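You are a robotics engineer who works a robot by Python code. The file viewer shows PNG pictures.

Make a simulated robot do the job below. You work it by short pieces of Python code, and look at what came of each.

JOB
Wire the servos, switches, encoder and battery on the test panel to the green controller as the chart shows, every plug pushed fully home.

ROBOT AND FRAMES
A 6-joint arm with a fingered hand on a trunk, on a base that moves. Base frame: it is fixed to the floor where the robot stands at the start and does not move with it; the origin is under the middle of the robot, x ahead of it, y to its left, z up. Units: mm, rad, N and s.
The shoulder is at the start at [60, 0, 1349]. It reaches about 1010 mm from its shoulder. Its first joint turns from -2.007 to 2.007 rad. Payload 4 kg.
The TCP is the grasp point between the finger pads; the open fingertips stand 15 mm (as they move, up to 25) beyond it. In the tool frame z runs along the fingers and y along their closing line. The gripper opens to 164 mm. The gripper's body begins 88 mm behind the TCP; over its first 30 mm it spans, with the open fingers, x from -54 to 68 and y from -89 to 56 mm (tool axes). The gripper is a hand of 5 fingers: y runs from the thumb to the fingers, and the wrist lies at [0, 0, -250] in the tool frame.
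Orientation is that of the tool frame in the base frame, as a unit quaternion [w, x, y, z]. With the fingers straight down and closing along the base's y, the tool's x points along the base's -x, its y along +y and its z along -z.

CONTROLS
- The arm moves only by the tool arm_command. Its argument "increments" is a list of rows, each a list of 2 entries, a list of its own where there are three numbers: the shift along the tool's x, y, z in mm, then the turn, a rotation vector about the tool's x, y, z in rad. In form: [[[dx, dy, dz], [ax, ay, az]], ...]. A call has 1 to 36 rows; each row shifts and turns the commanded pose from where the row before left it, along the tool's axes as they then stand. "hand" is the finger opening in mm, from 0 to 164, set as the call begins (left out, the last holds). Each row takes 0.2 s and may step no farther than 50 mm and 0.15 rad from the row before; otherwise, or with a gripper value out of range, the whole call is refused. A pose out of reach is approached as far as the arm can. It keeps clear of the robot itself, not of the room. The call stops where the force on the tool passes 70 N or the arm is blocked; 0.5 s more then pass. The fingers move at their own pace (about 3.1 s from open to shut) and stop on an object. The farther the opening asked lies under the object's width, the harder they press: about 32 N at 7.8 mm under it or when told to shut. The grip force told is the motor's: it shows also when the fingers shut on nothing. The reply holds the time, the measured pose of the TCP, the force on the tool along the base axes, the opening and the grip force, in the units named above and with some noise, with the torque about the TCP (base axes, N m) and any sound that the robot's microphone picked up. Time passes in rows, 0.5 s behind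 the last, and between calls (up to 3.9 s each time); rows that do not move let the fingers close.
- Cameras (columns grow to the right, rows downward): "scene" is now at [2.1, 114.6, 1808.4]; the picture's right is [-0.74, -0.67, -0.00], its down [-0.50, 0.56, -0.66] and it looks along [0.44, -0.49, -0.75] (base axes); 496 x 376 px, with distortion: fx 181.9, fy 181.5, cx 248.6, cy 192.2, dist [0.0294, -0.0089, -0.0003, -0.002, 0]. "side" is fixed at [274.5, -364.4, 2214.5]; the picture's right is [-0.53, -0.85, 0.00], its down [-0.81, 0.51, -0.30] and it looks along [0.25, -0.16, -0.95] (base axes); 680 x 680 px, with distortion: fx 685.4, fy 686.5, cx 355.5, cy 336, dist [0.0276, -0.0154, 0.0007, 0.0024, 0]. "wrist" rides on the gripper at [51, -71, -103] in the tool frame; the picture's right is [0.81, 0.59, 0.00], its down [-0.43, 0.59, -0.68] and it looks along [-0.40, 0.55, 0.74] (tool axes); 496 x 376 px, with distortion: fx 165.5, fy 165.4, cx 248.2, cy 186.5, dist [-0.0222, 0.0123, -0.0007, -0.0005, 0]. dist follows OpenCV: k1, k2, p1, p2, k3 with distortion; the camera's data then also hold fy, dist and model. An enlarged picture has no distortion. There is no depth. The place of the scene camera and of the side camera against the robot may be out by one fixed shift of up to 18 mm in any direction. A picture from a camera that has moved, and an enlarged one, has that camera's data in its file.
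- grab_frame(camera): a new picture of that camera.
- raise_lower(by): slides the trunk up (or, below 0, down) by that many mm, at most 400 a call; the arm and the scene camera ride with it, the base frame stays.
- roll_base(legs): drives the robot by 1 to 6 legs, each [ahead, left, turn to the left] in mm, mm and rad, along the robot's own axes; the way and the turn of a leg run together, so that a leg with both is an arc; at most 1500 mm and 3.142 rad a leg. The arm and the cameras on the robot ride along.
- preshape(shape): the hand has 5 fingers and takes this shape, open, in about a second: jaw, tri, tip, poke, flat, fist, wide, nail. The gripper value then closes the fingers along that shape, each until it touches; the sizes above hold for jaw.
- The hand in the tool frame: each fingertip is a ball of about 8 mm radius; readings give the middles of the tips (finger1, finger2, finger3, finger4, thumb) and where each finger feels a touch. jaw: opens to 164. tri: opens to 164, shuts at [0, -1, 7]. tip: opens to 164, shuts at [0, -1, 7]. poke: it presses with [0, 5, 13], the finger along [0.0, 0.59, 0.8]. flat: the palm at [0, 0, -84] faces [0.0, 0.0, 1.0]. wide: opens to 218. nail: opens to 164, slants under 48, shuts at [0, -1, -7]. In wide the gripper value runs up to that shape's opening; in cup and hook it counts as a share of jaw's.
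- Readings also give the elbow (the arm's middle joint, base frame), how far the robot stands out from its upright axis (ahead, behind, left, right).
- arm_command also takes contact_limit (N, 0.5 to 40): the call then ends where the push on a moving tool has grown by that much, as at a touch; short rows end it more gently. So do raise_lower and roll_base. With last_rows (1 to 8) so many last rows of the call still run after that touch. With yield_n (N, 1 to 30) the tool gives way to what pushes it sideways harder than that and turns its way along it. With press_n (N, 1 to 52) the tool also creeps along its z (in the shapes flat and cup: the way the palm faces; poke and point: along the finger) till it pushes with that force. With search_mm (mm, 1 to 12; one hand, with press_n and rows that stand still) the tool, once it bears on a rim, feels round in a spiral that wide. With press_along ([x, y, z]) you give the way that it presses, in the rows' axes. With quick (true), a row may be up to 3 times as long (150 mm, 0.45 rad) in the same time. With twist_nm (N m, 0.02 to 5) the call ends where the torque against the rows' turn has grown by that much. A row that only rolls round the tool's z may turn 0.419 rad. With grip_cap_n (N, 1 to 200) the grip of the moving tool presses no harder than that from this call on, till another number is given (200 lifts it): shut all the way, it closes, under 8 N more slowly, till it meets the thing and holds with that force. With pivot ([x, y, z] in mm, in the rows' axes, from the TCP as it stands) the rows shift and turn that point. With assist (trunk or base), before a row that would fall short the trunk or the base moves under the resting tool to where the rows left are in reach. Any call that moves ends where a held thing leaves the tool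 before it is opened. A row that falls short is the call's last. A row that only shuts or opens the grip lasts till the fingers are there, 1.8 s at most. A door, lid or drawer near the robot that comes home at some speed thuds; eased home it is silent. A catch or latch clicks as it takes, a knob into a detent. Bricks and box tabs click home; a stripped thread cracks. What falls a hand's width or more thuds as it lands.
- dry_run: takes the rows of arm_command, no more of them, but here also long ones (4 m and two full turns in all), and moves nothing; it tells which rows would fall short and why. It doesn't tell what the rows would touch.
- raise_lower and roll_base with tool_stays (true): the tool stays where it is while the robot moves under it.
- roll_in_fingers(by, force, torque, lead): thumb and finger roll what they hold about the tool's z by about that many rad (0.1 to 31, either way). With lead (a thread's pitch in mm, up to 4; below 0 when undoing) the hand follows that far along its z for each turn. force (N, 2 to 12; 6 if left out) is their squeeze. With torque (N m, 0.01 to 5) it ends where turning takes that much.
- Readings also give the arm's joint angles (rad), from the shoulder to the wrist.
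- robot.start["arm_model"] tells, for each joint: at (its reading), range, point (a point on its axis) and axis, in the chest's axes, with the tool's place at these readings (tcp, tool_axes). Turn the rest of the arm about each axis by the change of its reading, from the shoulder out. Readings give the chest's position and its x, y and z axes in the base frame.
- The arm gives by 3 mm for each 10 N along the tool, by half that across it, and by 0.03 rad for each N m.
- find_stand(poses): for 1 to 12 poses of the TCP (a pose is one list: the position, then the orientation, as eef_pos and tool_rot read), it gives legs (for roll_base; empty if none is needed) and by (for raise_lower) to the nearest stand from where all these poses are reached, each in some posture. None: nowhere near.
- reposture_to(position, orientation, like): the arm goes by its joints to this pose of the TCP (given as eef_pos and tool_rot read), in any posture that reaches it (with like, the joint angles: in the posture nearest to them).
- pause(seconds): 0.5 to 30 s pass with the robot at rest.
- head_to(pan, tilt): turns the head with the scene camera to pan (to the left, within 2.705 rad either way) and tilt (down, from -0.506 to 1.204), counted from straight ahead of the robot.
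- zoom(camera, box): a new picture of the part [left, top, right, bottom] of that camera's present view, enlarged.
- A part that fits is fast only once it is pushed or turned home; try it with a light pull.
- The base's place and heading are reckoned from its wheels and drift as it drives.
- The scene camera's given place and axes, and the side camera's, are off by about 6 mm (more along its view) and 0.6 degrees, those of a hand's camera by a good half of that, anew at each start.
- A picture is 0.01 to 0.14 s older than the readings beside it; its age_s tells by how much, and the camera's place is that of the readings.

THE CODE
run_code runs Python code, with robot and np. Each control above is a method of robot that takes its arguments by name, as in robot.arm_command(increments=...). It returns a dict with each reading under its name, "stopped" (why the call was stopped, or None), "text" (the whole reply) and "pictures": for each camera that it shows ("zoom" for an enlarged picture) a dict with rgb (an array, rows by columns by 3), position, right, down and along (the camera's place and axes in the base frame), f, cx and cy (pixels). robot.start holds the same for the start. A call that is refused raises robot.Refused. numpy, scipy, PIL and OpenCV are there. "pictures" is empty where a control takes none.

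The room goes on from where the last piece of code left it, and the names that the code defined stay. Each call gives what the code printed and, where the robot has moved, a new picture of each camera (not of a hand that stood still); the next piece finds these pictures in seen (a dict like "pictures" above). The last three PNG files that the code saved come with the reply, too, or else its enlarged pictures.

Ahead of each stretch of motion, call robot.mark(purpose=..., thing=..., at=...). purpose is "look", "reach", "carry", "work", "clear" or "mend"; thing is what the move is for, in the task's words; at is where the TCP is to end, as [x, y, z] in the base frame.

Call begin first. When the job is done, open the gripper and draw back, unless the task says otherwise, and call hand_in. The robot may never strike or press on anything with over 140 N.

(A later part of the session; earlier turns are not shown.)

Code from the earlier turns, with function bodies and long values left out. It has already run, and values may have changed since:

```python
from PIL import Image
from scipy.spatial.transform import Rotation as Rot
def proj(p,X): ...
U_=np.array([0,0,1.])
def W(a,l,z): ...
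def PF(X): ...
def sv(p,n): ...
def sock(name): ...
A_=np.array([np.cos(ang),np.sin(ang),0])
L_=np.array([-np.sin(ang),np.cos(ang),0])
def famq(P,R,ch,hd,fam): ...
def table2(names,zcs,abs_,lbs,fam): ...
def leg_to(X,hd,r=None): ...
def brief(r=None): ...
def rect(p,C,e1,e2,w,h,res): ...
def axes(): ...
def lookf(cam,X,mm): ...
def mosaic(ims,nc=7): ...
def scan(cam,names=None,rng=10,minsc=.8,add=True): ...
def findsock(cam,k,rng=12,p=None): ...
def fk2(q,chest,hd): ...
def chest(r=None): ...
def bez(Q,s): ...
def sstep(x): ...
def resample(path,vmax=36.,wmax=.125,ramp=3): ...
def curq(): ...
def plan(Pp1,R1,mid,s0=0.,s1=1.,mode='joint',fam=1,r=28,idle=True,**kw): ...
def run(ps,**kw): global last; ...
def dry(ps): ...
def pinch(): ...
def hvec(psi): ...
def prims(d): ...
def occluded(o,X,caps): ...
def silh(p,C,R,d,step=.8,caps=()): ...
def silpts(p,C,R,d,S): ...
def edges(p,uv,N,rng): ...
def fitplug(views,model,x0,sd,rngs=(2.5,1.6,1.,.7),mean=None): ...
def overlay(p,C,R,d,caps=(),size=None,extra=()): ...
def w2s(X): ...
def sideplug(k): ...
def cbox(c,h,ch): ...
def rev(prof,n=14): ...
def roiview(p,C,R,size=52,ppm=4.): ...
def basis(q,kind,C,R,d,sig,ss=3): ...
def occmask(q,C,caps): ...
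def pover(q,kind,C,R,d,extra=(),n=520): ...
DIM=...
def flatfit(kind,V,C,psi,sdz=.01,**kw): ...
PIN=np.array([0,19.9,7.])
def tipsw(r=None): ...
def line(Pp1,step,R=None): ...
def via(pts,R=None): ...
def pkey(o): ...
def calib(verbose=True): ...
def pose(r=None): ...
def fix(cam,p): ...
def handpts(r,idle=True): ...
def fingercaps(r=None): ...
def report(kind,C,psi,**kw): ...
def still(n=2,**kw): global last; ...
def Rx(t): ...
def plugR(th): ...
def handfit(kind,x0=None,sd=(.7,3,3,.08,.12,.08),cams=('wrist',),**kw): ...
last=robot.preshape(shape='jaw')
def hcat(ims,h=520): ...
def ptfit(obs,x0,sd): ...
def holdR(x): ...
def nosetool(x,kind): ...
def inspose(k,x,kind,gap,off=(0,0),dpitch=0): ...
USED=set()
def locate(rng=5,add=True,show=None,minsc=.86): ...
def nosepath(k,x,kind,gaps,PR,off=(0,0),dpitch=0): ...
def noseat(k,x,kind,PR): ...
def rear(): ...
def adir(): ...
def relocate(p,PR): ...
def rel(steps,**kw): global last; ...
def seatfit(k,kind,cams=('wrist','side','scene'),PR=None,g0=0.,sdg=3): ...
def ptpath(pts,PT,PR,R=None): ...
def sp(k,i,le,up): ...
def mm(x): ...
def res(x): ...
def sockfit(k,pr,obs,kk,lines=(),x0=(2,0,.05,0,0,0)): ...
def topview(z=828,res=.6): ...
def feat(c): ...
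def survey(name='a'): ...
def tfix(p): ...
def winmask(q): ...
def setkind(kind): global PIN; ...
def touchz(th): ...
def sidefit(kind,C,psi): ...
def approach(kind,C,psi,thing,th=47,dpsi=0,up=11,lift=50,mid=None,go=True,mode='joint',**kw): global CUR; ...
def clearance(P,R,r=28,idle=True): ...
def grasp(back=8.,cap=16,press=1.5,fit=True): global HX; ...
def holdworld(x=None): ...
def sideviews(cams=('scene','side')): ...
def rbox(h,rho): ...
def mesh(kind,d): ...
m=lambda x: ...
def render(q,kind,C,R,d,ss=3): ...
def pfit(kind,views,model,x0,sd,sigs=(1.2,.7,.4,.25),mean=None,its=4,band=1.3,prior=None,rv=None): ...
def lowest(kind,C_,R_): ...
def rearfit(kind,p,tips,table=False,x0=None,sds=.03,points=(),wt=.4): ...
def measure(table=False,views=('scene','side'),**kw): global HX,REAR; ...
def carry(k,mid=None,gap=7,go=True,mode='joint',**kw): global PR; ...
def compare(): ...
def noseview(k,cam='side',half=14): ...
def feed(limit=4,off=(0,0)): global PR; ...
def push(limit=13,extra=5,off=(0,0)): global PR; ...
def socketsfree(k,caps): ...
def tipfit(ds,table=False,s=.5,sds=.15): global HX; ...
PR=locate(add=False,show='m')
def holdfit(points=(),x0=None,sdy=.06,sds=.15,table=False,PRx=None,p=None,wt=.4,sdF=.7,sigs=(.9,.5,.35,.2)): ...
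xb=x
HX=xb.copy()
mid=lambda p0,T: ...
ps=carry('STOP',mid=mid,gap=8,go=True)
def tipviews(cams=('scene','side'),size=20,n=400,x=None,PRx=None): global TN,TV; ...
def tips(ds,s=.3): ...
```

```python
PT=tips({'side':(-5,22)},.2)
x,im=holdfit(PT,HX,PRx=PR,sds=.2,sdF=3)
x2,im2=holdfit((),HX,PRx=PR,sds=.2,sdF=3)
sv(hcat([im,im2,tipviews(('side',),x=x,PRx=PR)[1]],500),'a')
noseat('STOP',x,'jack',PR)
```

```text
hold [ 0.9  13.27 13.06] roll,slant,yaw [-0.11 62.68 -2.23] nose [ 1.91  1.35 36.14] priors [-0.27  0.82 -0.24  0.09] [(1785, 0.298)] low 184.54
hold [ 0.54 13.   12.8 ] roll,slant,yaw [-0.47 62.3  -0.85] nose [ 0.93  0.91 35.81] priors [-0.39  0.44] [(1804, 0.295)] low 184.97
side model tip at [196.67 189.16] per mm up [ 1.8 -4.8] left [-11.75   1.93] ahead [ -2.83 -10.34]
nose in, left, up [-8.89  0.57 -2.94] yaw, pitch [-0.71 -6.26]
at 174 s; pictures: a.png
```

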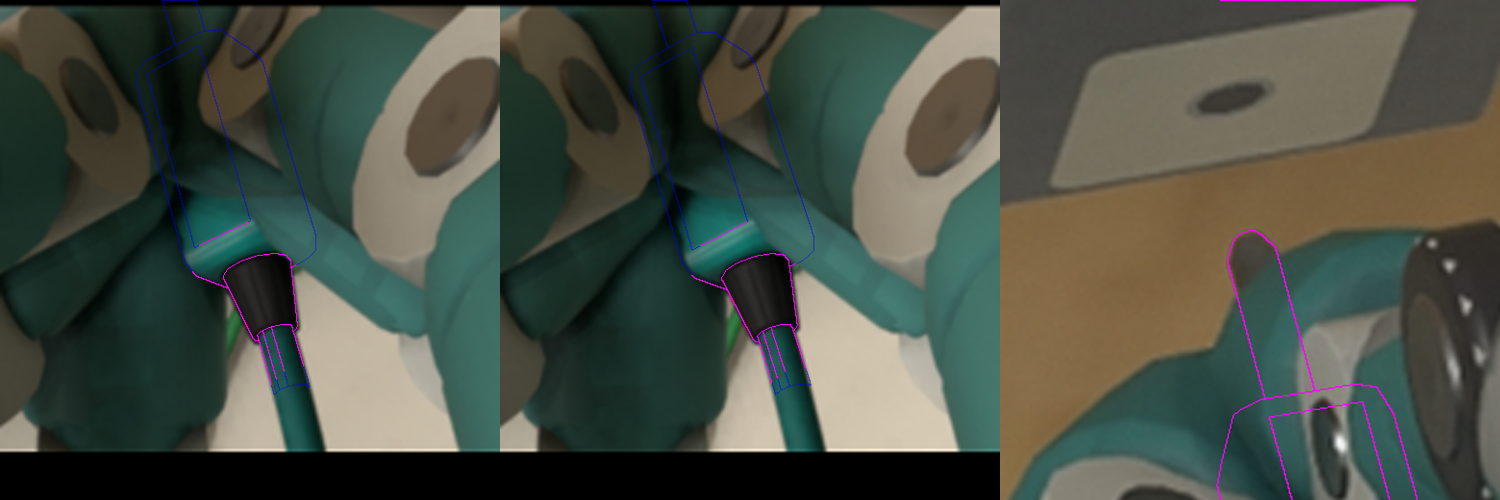

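```python
HX=x.copy();REAR=rear()
robot.mark(purpose='work',thing='teal lead into socket STOP',at=inspose('STOP',HX,'jack',-14)[0].tolist())
ps=nosepath('STOP',HX,'jack',[7.5,6,4.5],PR,dpitch=0)
ps[0]=nosepath('STOP',HX,'jack',[8],PR,off=(.3,-1.5),dpitch=-.055)[0]
ps+=nosepath('STOP',HX,'jack',[3.2,2.1,1,0,-1.2]+list(np.arange(-2.5,-12,-1.5)),PR)
run(ps,contact_limit=4)
PR=locate();noseat('STOP',HX,'jack',PR);compare()
```

```text
t 177.3 stop stopped in row 15: the force on the tool changed by as much as was asked; the commanded pose now lies on the row's line, as far along as the tool got tcp [ 857.46 -554.03 1028.47] F [-1.87  0.68 -1.  ] open 3.7 ff 16.1 q [0.824, 0.881, 0.0, 1.319, 1.524, 0.733, 1.148]
    torque: [0.01, 0.01, -0.01]
    fingertips: [[8.3, 2.3, 5.6], [11.8, 11.8, 5.3], [-11.0, 11.9, 4.7], [-7.3, 0.6, 6.8], [-0.2, -4.0, 6.5]]
    touch: [-, [8.7, 9.0, 5.4], -, -, -]
    stopped in row 15: the force on the tool changed by as much as was asked; the commanded pose now lies on the row's line, as far along as the tool got
located by ['WRIST', 'GRIP'] shift [0.24 0.07 0.33] turn mrad [ 0.38 -0.19 -0.37] sd [0.73 0.86 0.64] chi 0.04
nose in, left, up [ 8.93  0.09 -0.14] yaw, pitch [-0.16 -0.34]
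at 177 s; pictures: scene, wrist, side, a.png
```

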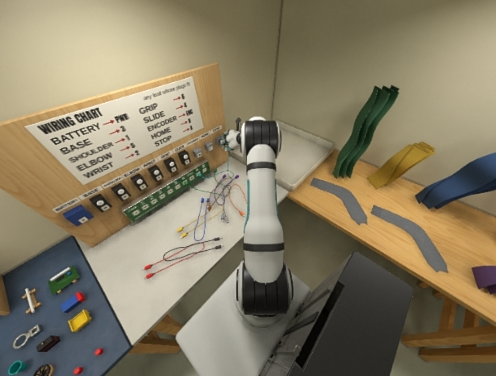

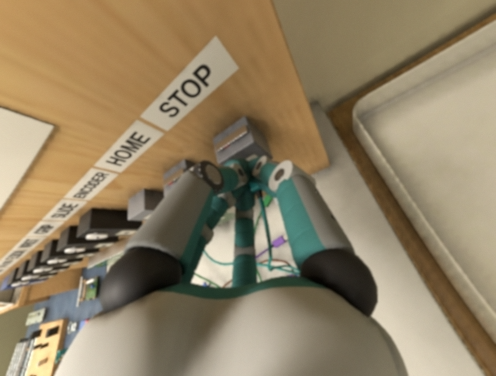

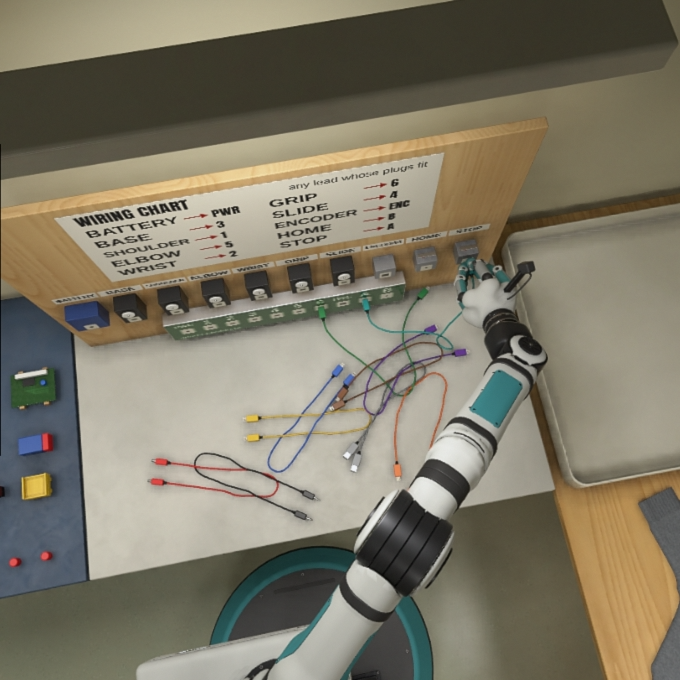

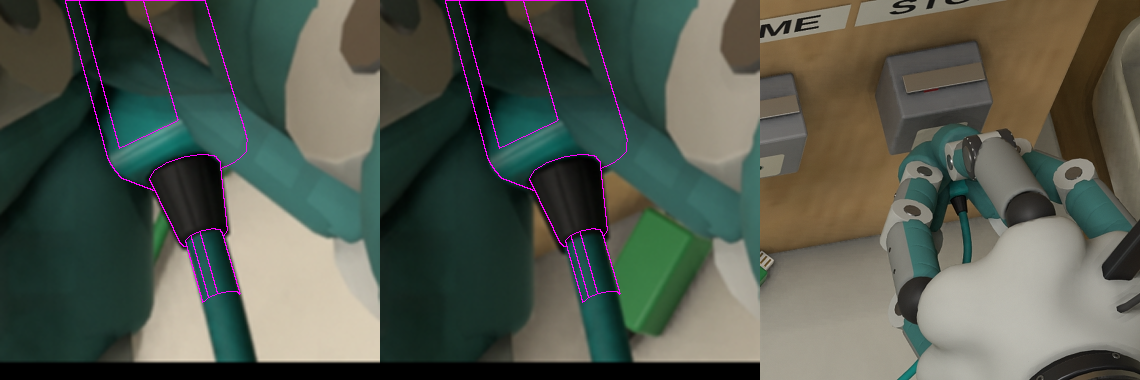

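```python
push(limit=18,extra=7);compare()
```

```text
nose in, left, up [ 8.93  0.09 -0.14] yaw, pitch [-0.16 -0.34]
t 179.5 stop None tcp [ 862.82 -555.93 1029.89] F [-13.29   1.96   0.8 ] open 4.2 ff 15.9 q [0.817, 0.899, 0.0, 1.29, 1.52, 0.73, 1.162]
    torque: [0.09, 0.21, 0.01]
    fingertips: [[6.2, 2.3, 6.5], [11.4, 12.4, 3.8], [-11.0, 11.9, 4.7], [-7.3, 0.6, 6.8], [-0.2, -4.0, 6.5]]
    touch: [-, [8.0, 9.4, 3.5], [-8.1, 9.6, 4.7], -, -]
located by ['WRIST', 'GRIP'] shift [ 0.23 -0.06 -0.14] turn mrad [-0.32  0.12 -0.36] sd [0.72 0.87 0.63] chi 0.08
nose in, left, up [14.4  -1.92  1.  ] yaw, pitch [-0.23  0.02]
at 180 s; pictures: scene, wrist, side, a.png
```

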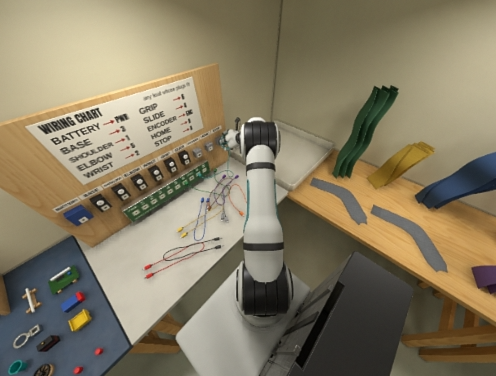

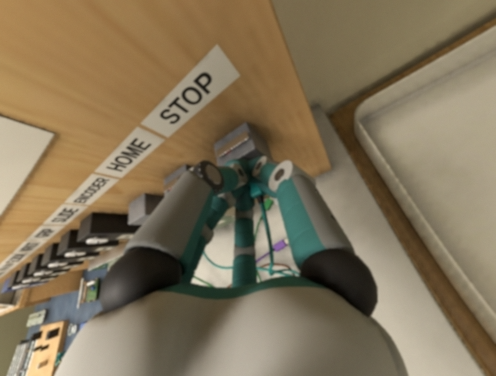

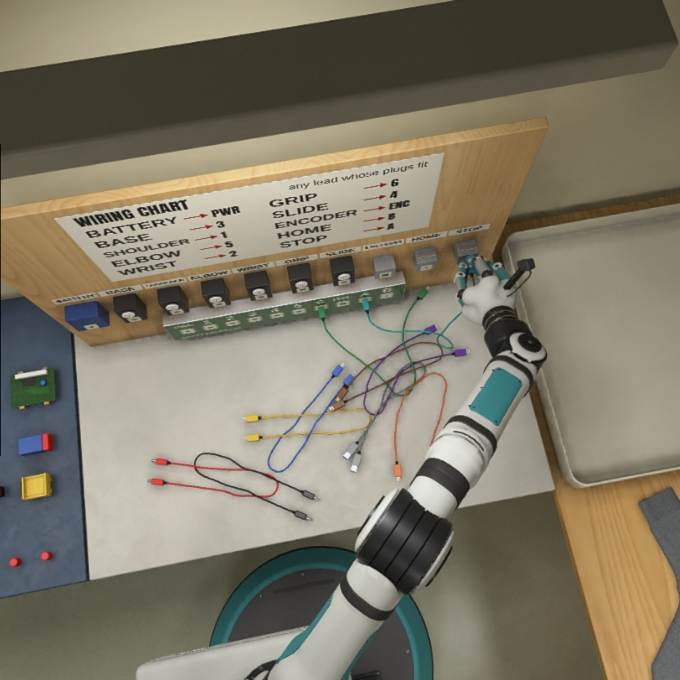

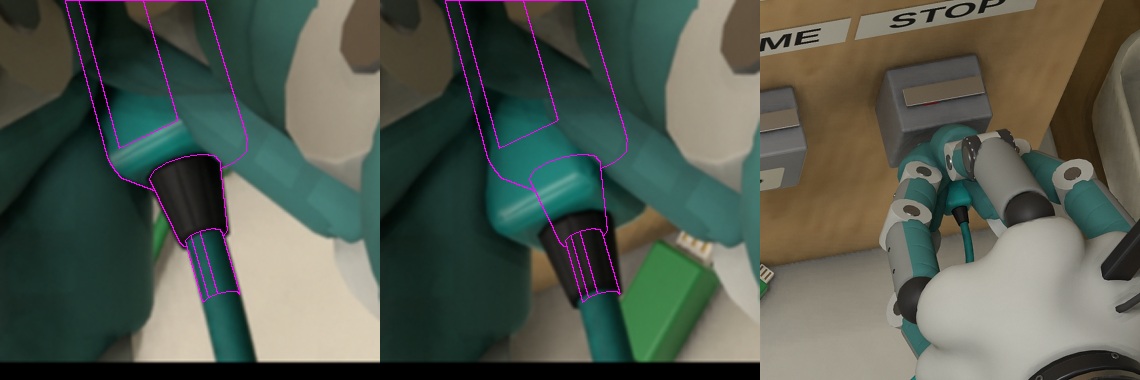

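```python
x,ims=seatfit('STOP','jack',('wrist','side'),PR,g0=4)
x2,im2=holdfit((),HX-np.r_[4.5*holdR(HX)[:,0],0,0,0],PRx=PR,sds=.1,sdF=3);noseat('STOP',x2,'jack',PR)
sv(hcat(ims+[im2,lookf('side',sock('STOP')-10*A_,22),lookf('scene',sock('STOP')-10*A_,22)],400),'a')
```

```text
STOP gap to plate 5.55 yaw, pitch [ 2.92 -2.92] [0.08 0.19] [(1331, 0.275), (1543, 0.247)]
hold [ 0.39 15.29  7.07] roll,slant,yaw [-0.79 66.45  0.23] nose [ 0.28  4.9  30.9 ] priors [-0.36  0.51] [(2666, 0.336)] low 186.97
nose in, left, up [ 8.06 -0.51  0.26] yaw, pitch [ 2.24 -3.74]
at 180 s; pictures: none, as the robot has not moved
```

```python
import os;print(os.getcwd())
sv(hcat(ims+[im2,lookf('side',sock('STOP')-10*A_,22),lookf('scene',sock('STOP')-10*A_,22)],380),'c')
```

```text
/workdir/runs/start0
at 180 s; pictures: none, as the robot has not moved
```

View /workdir/runs/start0/c.png

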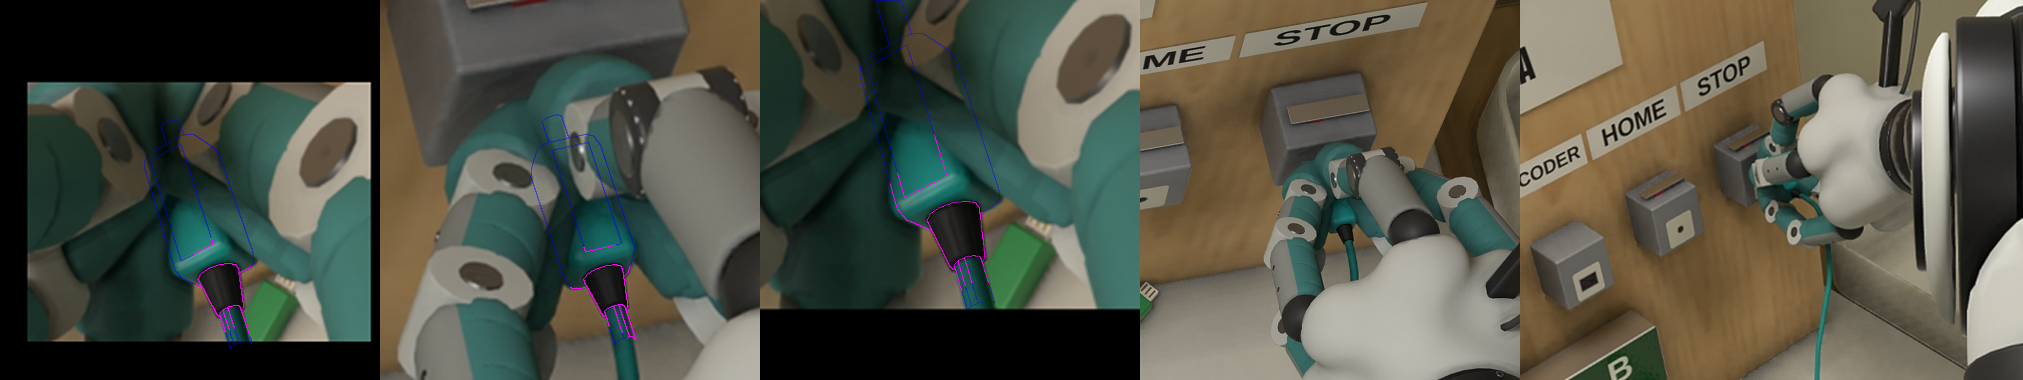

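```python
print([(f,os.path.getsize(f)) for f in os.listdir('.') if f in('a.png','c.png')]);print(Image.open('c.png').size)
```

```text
[('a.png', 824811), ('c.png', 772739)]
(2023, 380)
at 180 s; pictures: none, as the robot has not moved
```

```python
rel([(0,.8,-.6),(0,.8,-.6),(0,.5,-.3),(0,0,0),(0,0,0)])
PR=locate();noseat('STOP',HX,'jack',PR)
x,ims=seatfit('STOP','jack',('wrist','side'),PR,g0=4)
sv(hcat(ims+[rear()],450),'a')
```

```text
t 180.6 stop None tcp [ 865.15 -553.4  1028.86] F [-9.04  0.38  1.7 ] open 4.2 ff 16.2 q [0.813, 0.897, 0.0, 1.295, 1.531, 0.726, 1.152]
    mean force: [-9.37, 3.24, 1.13]
    torque: [0.01, 0.14, 0.01]
    fingertips: [[6.2, 2.3, 6.5], [11.7, 12.2, 3.8], [-11.0, 11.9, 4.7], [-7.3, 0.6, 6.8], [-0.2, -4.0, 6.5]]
    touch: [-, -, [-7.1, 10.2, 4.6], -, -]
located by ['WRIST', 'GRIP'] shift [ 0.2  -0.09 -0.12] turn mrad [-0.05  0.01 -0.39] sd [0.71 0.87 0.62] chi 0.08
nose in, left, up [16.71  0.49  0.03] yaw, pitch [-0.3   0.08]
STOP gap to plate 3.91 yaw, pitch [ 0.42 -3.82] [0.19 0.25] [(1441, 0.269), (1664, 0.272)]
at 181 s; pictures: scene, wrist, side, a.png
```

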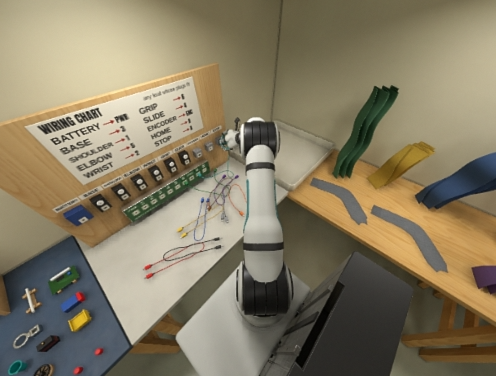

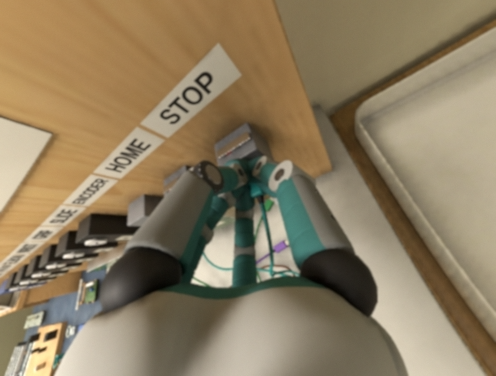

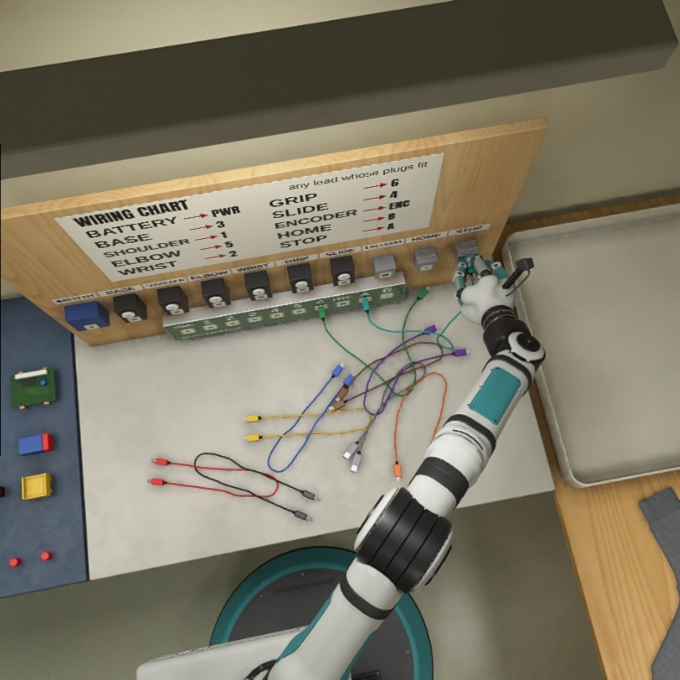

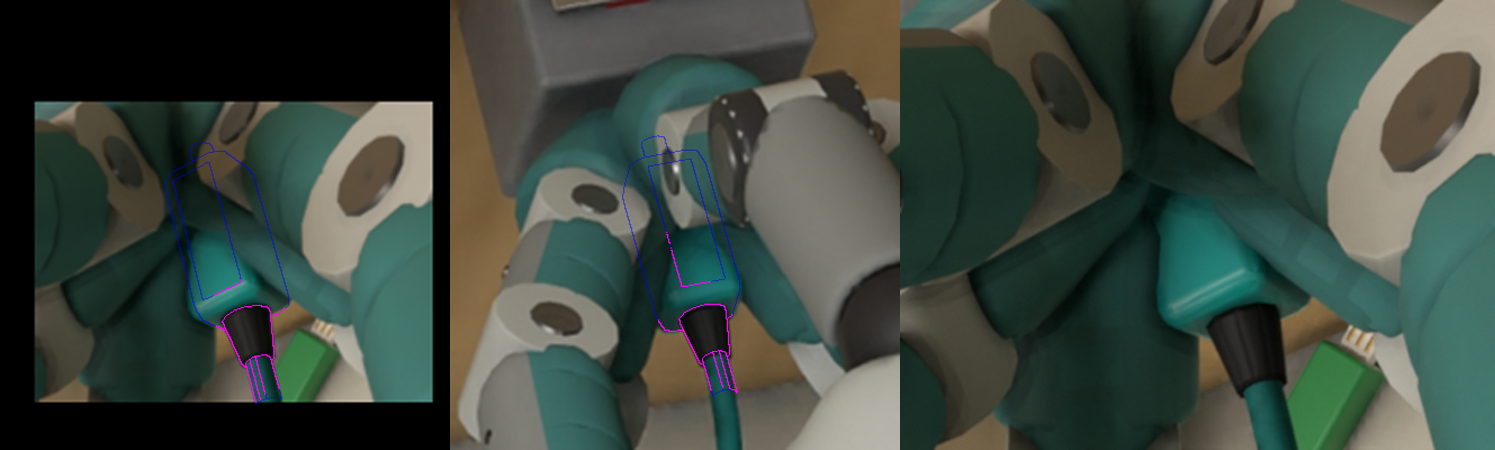

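```python
robot.mark(purpose='mend',thing='teal lead in socket STOP',at=(pose()[0]-8*A_).tolist())
rel([(-2,-.7,.3),(-1.6,-.6,.2),(-.6,0,0)])
rel([(0,0,0)]*3,grip_cap_n=1)
rel([(-2,0,0)]*4,contact_limit=8)
PR=locate();noseat('STOP',HX,'jack',PR)
x,ims=seatfit('STOP','jack',('wrist','side'),PR,g0=4)
sv(hcat(ims+[rear()],450),'a')
```

```text
t 181.3 stop None tcp [ 865.1  -553.67 1028.38] F [-5.18  0.37  1.3 ] open 4.2 ff 16.2 q [0.815, 0.897, 0.0, 1.299, 1.536, 0.73, 1.145]
    torque: [0.0, 0.06, -0.02]
    fingertips: [[6.2, 2.3, 6.5], [11.7, 12.2, 3.8], [-11.0, 11.9, 4.7], [-7.3, 0.6, 6.8], [-0.2, -4.0, 6.5]]
t 182.3 stop None tcp [ 864.99 -553.75 1028.25] F [-4.98 -0.42  0.2 ] open 4.3 ff 0.8 q [0.815, 0.897, 0.0, 1.3, 1.536, 0.73, 1.143]
    mean force: [-4.37, 1.42, 0.94]
    torque: [0.01, 0.04, -0.01]
    fingertips: [[9.8, 2.0, 7.3], [12.9, 13.9, 6.1], [-12.2, 14.2, 6.3], [-9.5, 1.4, 9.5], [-0.1, -5.7, 6.2]]
    touch: [-, [8.0, 12.1, 7.3], [-8.0, 11.4, 5.4], -, -]
t 183.5 stop None tcp [ 857.86 -554.13 1027.4 ] F [ 1.8   0.05 -0.6 ] open 4.2 ff 0.8 q [0.824, 0.883, 0.0, 1.325, 1.548, 0.738, 1.122]
    torque: [0.02, -0.04, 0.01]
    fingertips: [[9.9, -0.3, 7.9], [13.0, 15.1, 6.5], [-12.6, 15.7, 6.1], [-9.5, 1.4, 9.5], [0.2, -7.5, 7.3]]
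    touch: [-, [7.3, 14.4, 7.5], [-7.2, 13.2, 6.8], -, -]
located by ['WRIST', 'GRIP'] shift [0.12 0.13 0.3 ] turn mrad [ 0.09 -0.07 -0.2 ] sd [0.72 0.86 0.63] chi 0.17
nose in, left, up [ 9.41  0.04 -0.91] yaw, pitch [-0.18  0.28]
STOP gap to plate 3.76 yaw, pitch [-0.18  1.5 ] [0.16 0.1 ] [(1426, 0.211), (1516, 0.404)]
at 184 s; pictures: scene, wrist, side, a.png
```

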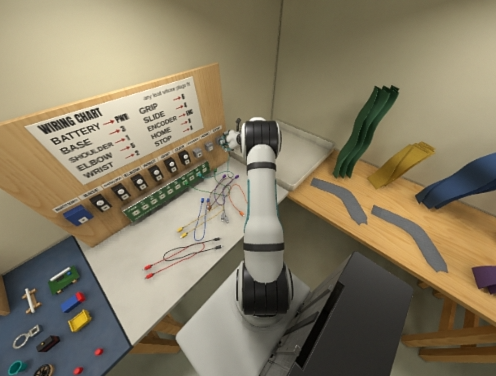

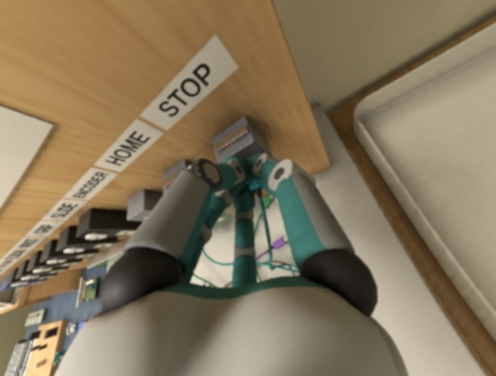

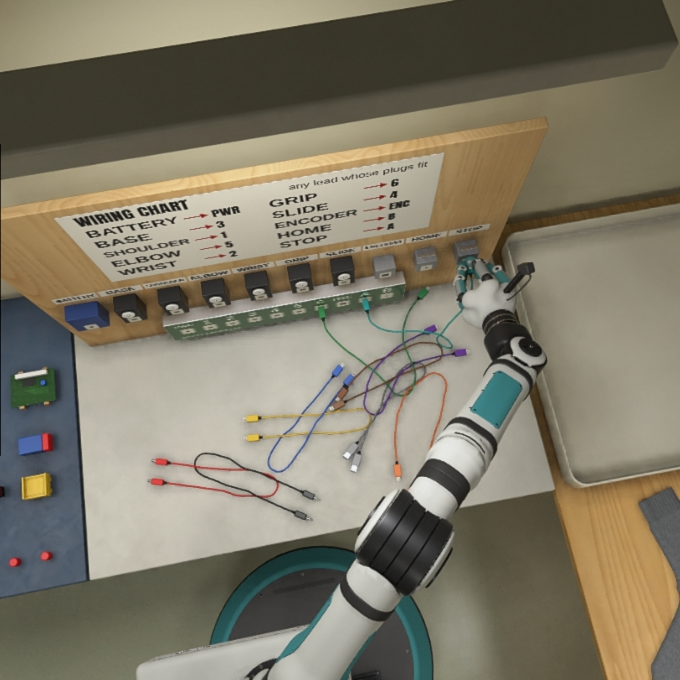

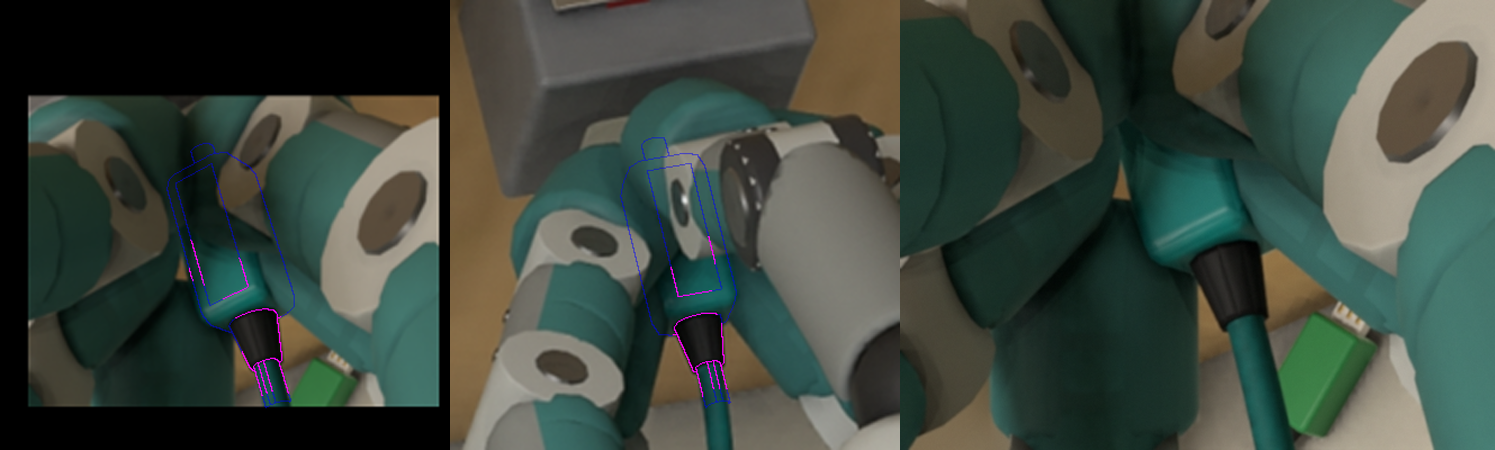

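```python
rel([(0,0,.3),(0,0,.2),(0,0,0),(0,0,0)],grip_cap_n=20)
PR=locate();noseat('STOP',HX,'jack',PR)
x,ims=seatfit('STOP','jack',('wrist','side'),PR,g0=4)
x2,im2=holdfit((),HX,PRx=PR,sds=.1,sdF=3);noseat('STOP',x2,'jack',PR)
sv(hcat(ims+[im2],450),'a')
```

```text
t 184.4 stop None tcp [ 858.29 -554.43 1027.29] F [ 1.77  0.14 -0.6 ] open 4.6 ff 20.0 q [0.824, 0.885, 0.0, 1.325, 1.55, 0.738, 1.122]
    mean force: [1.96, -0.72, -0.8]
    torque: [-0.01, -0.06, 0.02]
    fingertips: [[7.0, 2.1, 5.7], [12.4, 12.1, 4.9], [-10.4, 12.7, 5.3], [-6.0, 2.0, 7.0], [-0.5, -5.3, 5.8]]
    touch: [-, [8.1, 10.1, 5.3], [-7.3, 10.2, 5.2], -, -]
located by ['WRIST', 'GRIP'] shift [-0.03  0.15  0.3 ] turn mrad [ 0.14 -0.08  0.01] sd [0.71 0.86 0.63] chi 0.15
nose in, left, up [ 9.71 -0.26 -0.96] yaw, pitch [-0.25  0.36]
STOP gap to plate 4.08 yaw, pitch [ 0.42 -2.24] [0.04 0.13] [(768, 0.162), (948, 0.164)]
hold [ 0.61 12.21 13.14] roll,slant,yaw [-1.43 66.29 -1.67] nose [ 1.37  1.76 36.93] priors [-0.57  0.02] [(1711, 0.303)] low 184.84
nose in, left, up [10.21  0.3  -1.68] yaw, pitch [ 0.31 -3.25]
at 185 s; pictures: scene, wrist, side, a.png
```

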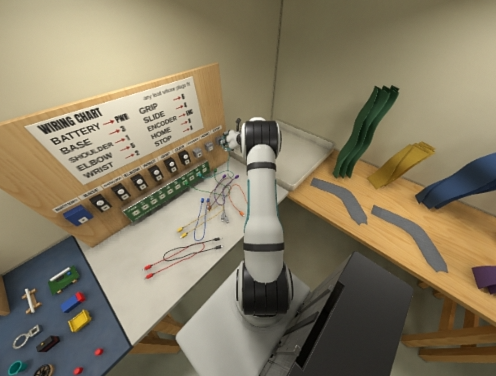

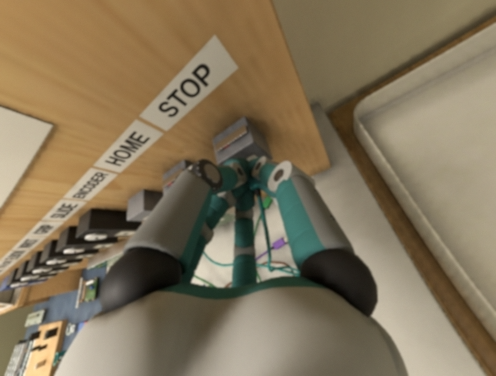

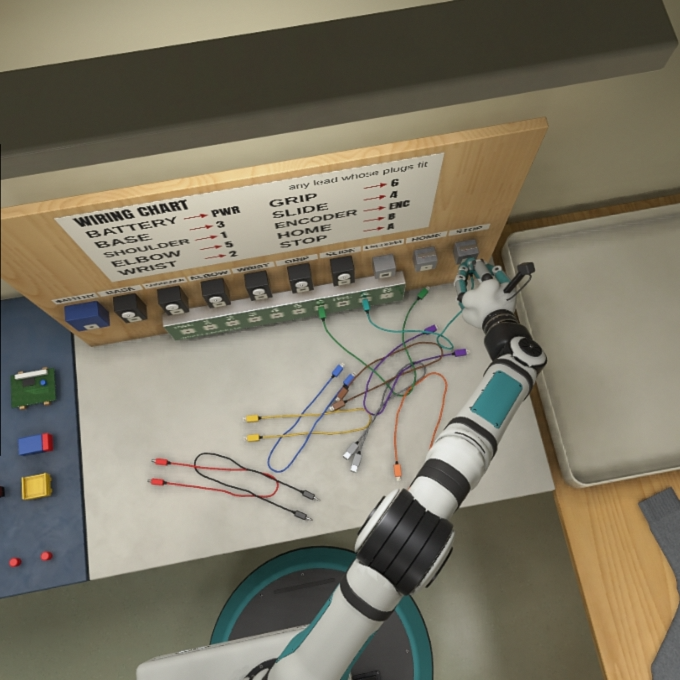

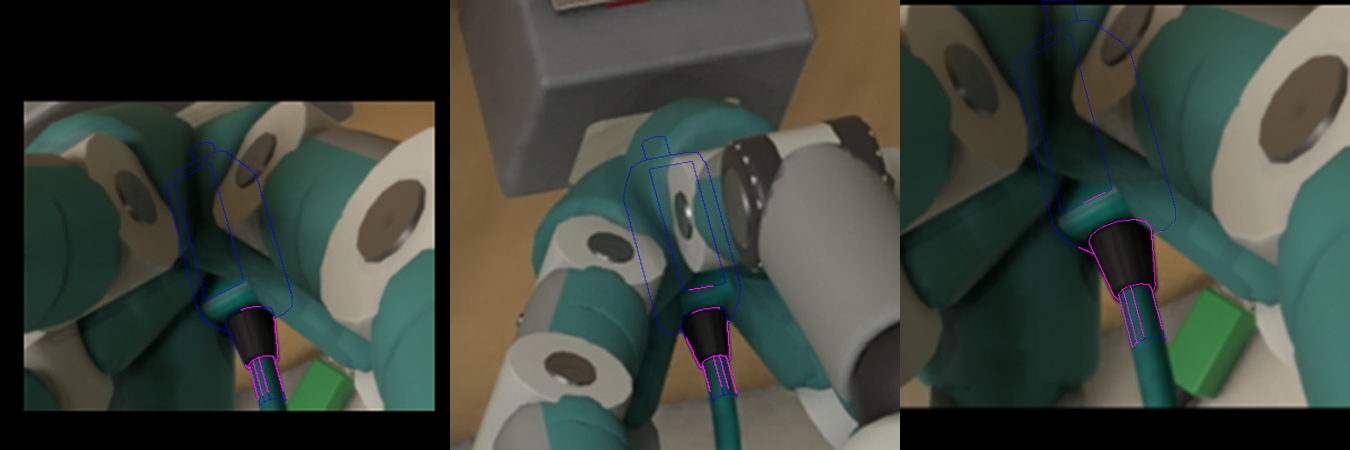

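```python
def shove(steps,dpitch=0,piv=(0,12.5,5),npit=2,**kw):
    "steps in (into panel, left, up), with the hand pitched nose-up by dpitch about the pinch over the first rows"
    a,l=axes();P,R=pose();piv=np.array(piv,float);X=P+R@piv;ps=[]
    for i,s in enumerate(steps):
        X=X+s[0]*a+s[1]*l+s[2]*U_;Ri=Rot.from_rotvec(-l*dpitch*min(1,(i+1)/npit)).as_matrix()@R;ps.append((X-Ri@piv,Ri))
    return run(ps,**kw)
robot.mark(purpose='work',thing='teal lead into socket STOP',at=(pose()[0]+4*A_).tolist())
shove([(1,.1,-.6),(1.2,.3,-.6),(1.3,.4,-.3),(1.3,.4,-.2),(1.3,.3,-.2),(1.3,.2,-.1),(1.3,.1,-.1),(1.3,.1,-.1),(1.3,.1,0),(1.,.1,0)],dpitch=np.radians(3),contact_limit=20)
PR=locate();noseat('STOP',x2,'jack',PR)
x,ims=seatfit('STOP','jack',('wrist','side'),PR,g0=1.5)
sv(hcat(ims+[rear()],450),'a')
```

```text
t 186.9 stop None tcp [ 862.88 -553.24 1026.95] F [-11.44  -1.18   1.9 ] open 4.6 ff 20.0 q [0.822, 0.906, 0.0, 1.319, 1.632, 0.756, 1.049]
    torque: [-0.01, 0.09, -0.06]
    fingertips: [[7.0, 2.1, 5.7], [11.0, 11.4, 5.2], [-10.4, 12.7, 5.3], [-6.2, 2.9, 7.4], [0.3, -5.0, 4.4]]
    touch: [-, [8.5, 10.3, 5.6], [-7.2, 9.9, 4.8], -, -]
    heard: snap
located by ['WRIST', 'GRIP'] shift [ 0.19 -0.03 -0.21] turn mrad [-0.61  0.23 -0.33] sd [0.72 0.86 0.64] chi 0.18
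nose in, left, up [15.88  1.24 -0.94] yaw, pitch [ 0.26 -0.44]
STOP gap to plate 0.41 yaw, pitch [-0.79 -2.14] [-0.05  0.27] [(860, 0.242), (992, 0.174)]
at 187 s; pictures: scene, wrist, side, a.png
```

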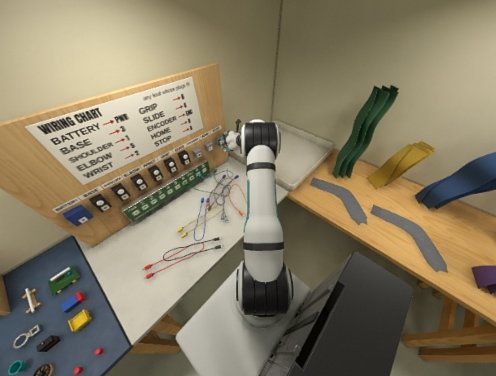

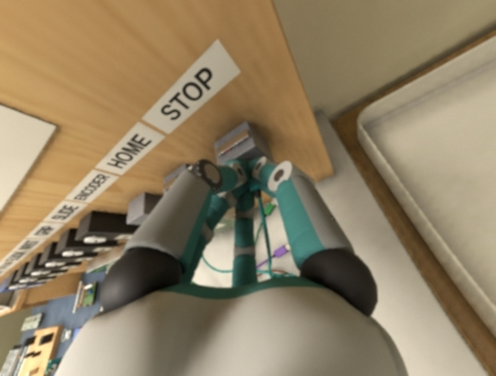

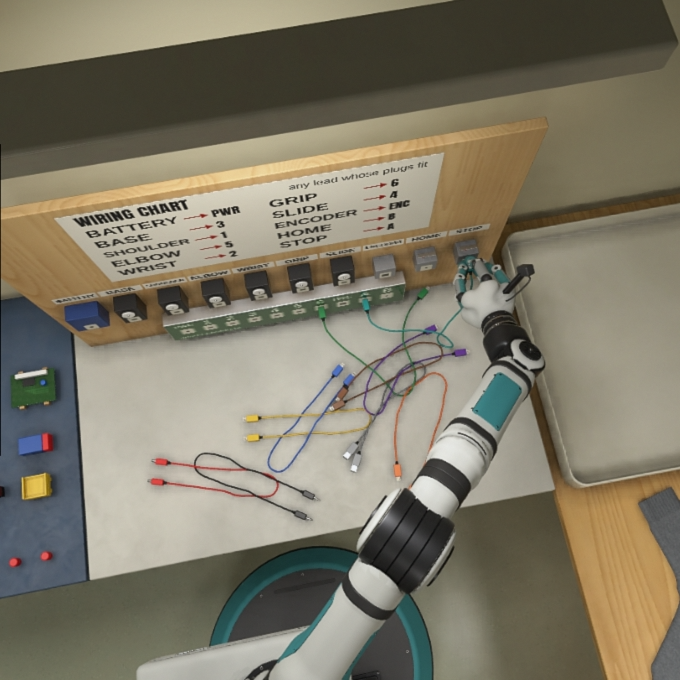

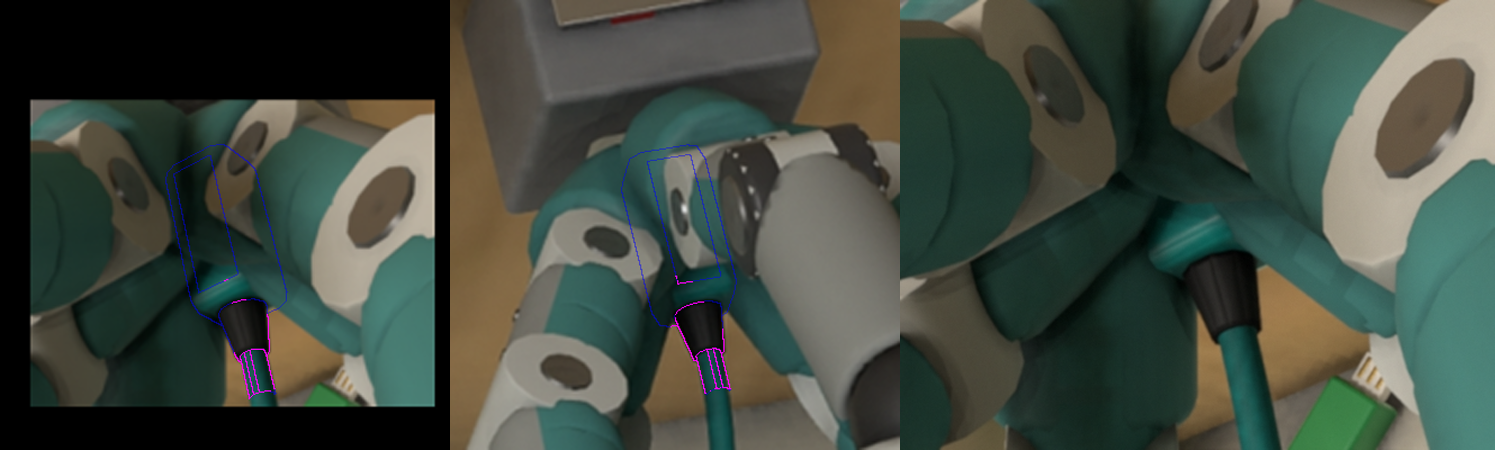

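```python
def release(unload,k=None,away=None):
    k=k or CUR['k'];P=pose()[0]
    rel(unload)
    robot.mark(purpose='clear',thing=CUR['thing'],at=(P-95*A_+70*U_).tolist())
    rel([(0,0,0)]*3,grip_cap_n=1)
    rel([(-2,0,0)]*3+[(-1.5,0,0)],contact_limit=8)
    if last['stopped']: return
    rel(away or [(-2,0,0),(-4,0,0),(-8,0,3),(-14,0,12),(-18,0,20),(-18,0,22),(-12,0,16),(-5,0,7)],hand=38,grip_cap_n=16)
    USED.add(k)
def check(k,kind,cams=('side',)):
    x,ims=seatfit(k,kind,cams,None,g0=.3);return ims
release([(-3,-.8,.3),(-2.8,-.7,.3),(-2.,-.4,.1),(-1.5,0,0)])
ims=check('STOP','jack',('side','scene'))
sv(hcat(ims+[lookf('wrist',sock('STOP')-15*A_,35)],450),'a')
```

```text
t 187.9 stop None tcp [ 861.28 -554.47 1027.04] F [ 3.4  -2.44  1.7 ] open 4.6 ff 19.8 q [0.827, 0.901, 0.0, 1.33, 1.641, 0.766, 1.033]
    torque: [-0.07, -0.05, -0.06]
    fingertips: [[7.0, 2.1, 5.7], [12.4, 11.3, 5.3], [-10.4, 12.7, 5.3], [-6.2, 2.9, 7.4], [0.3, -5.0, 4.4]]
    touch: [-, -, [-7.4, 9.7, 5.2], -, -]
t 189.0 stop None tcp [ 860.45 -553.65 1027.2 ] F [1.62 0.52 0.4 ] open 4.0 ff 1.7 q [0.827, 0.901, 0.0, 1.332, 1.637, 0.768, 1.035]
    mean force: [2.15, -2.13, 0.8]
    torque: [0.0, 0.0, 0.02]
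    fingertips: [[8.3, 0.8, 6.3], [13.0, 13.7, 5.4], [-11.9, 13.7, 6.3], [-7.4, 1.1, 7.8], [0.6, -8.1, 6.8]]
    touch: [-, [8.6, 11.3, 6.0], -, -, -]
t 190.1 stop None tcp [ 851.18 -553.81 1026.87] F [0.58 0.44 0.2 ] open 3.9 ff 1.2 q [0.838, 0.885, 0.0, 1.358, 1.642, 0.777, 1.021]
    torque: [0.05, -0.01, -0.03]
    fingertips: [[8.6, 0.4, 5.7], [12.1, 14.8, 6.3], [-11.6, 14.9, 6.5], [-7.8, 1.1, 7.9], [0.9, -8.6, 7.9]]
t 192.1 stop None tcp [ 770.46 -553.14 1108.16] F [-0.09  0.5   0.7 ] open 38.6 ff 0.2 q [0.939, 0.63, 0.0, 1.581, 1.546, 0.855, 1.07]
    torque: [0.02, 0.0, 0.02]
    fingertips: [[25.4, -7.8, 6.3], [15.9, 22.3, 6.7], [-16.4, 21.7, 7.0], [-25.6, -10.0, 5.5], [0.3, -26.6, 6.4]]
STOP gap to plate -0.1 yaw, pitch [-0.02  3.05] [0.22 0.45] [(5091, 0.219), (7388, 0.187)]
at 192 s; pictures: scene, wrist, side, a.png
```

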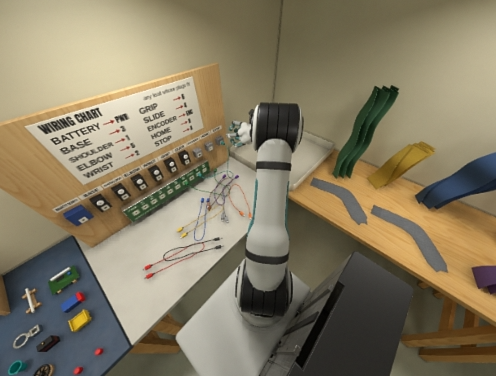

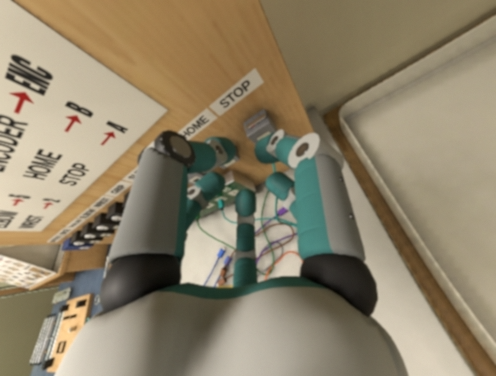

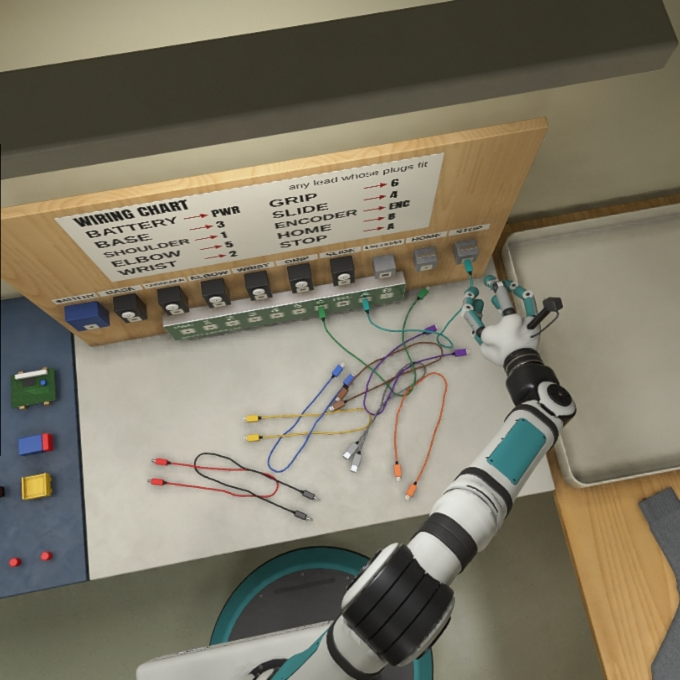

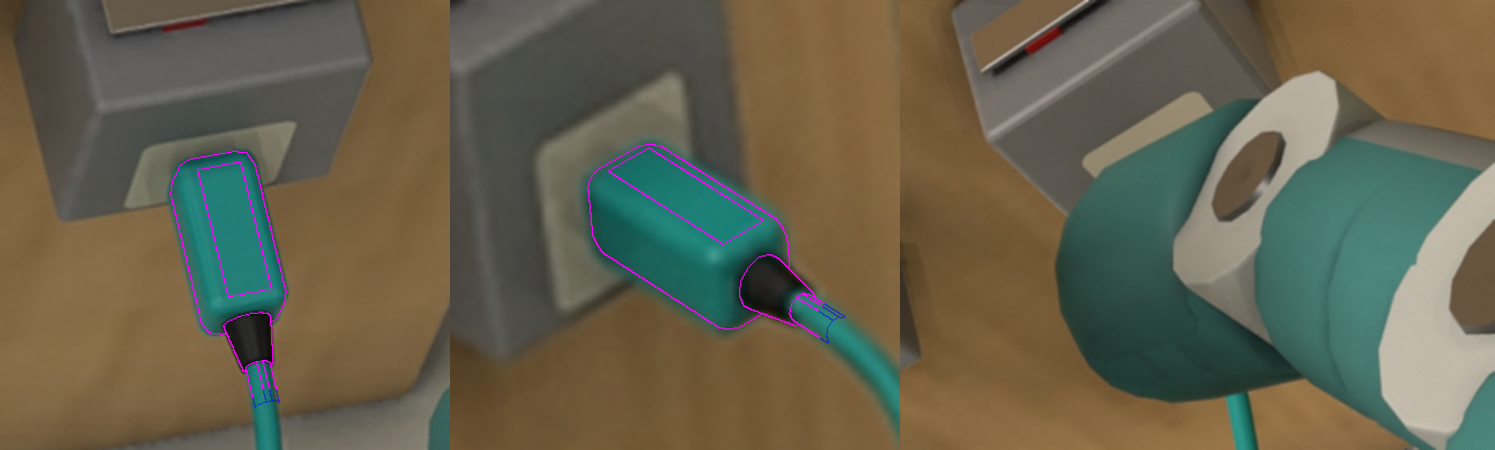

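```python
FD=survey('b')
sv(lookf('side',W(740,-410,825),150),'a')
```

```text
0 red [641. 111.] 73
1 red [603. 123.] 73
2 blk [ 691. -398.] 104
3 blk [ 522. -172.] -124
4 blk [ 487. -151.] -119
5 yel [694. -83.] 85
6 yel [654. -79.] 85
7 teal [ 894. -361.] -1
8 blue [ 761. -274.] -51
9 blue [ 737. -294.] -52
10 brown [ 711. -275.] 127
11 brown [ 689. -263.] 107
12 grey [ 616. -659.] -125
13 grey [ 570. -279.] 149
14 green [ 895. -264.] -2
15 green [ 897. -488.] -53
16 purp [ 751. -537.] -93
17 org [ 535. -356.] 175
18 org [ 492. -375.] 137
at 192 s; pictures: b.png, a.png
```

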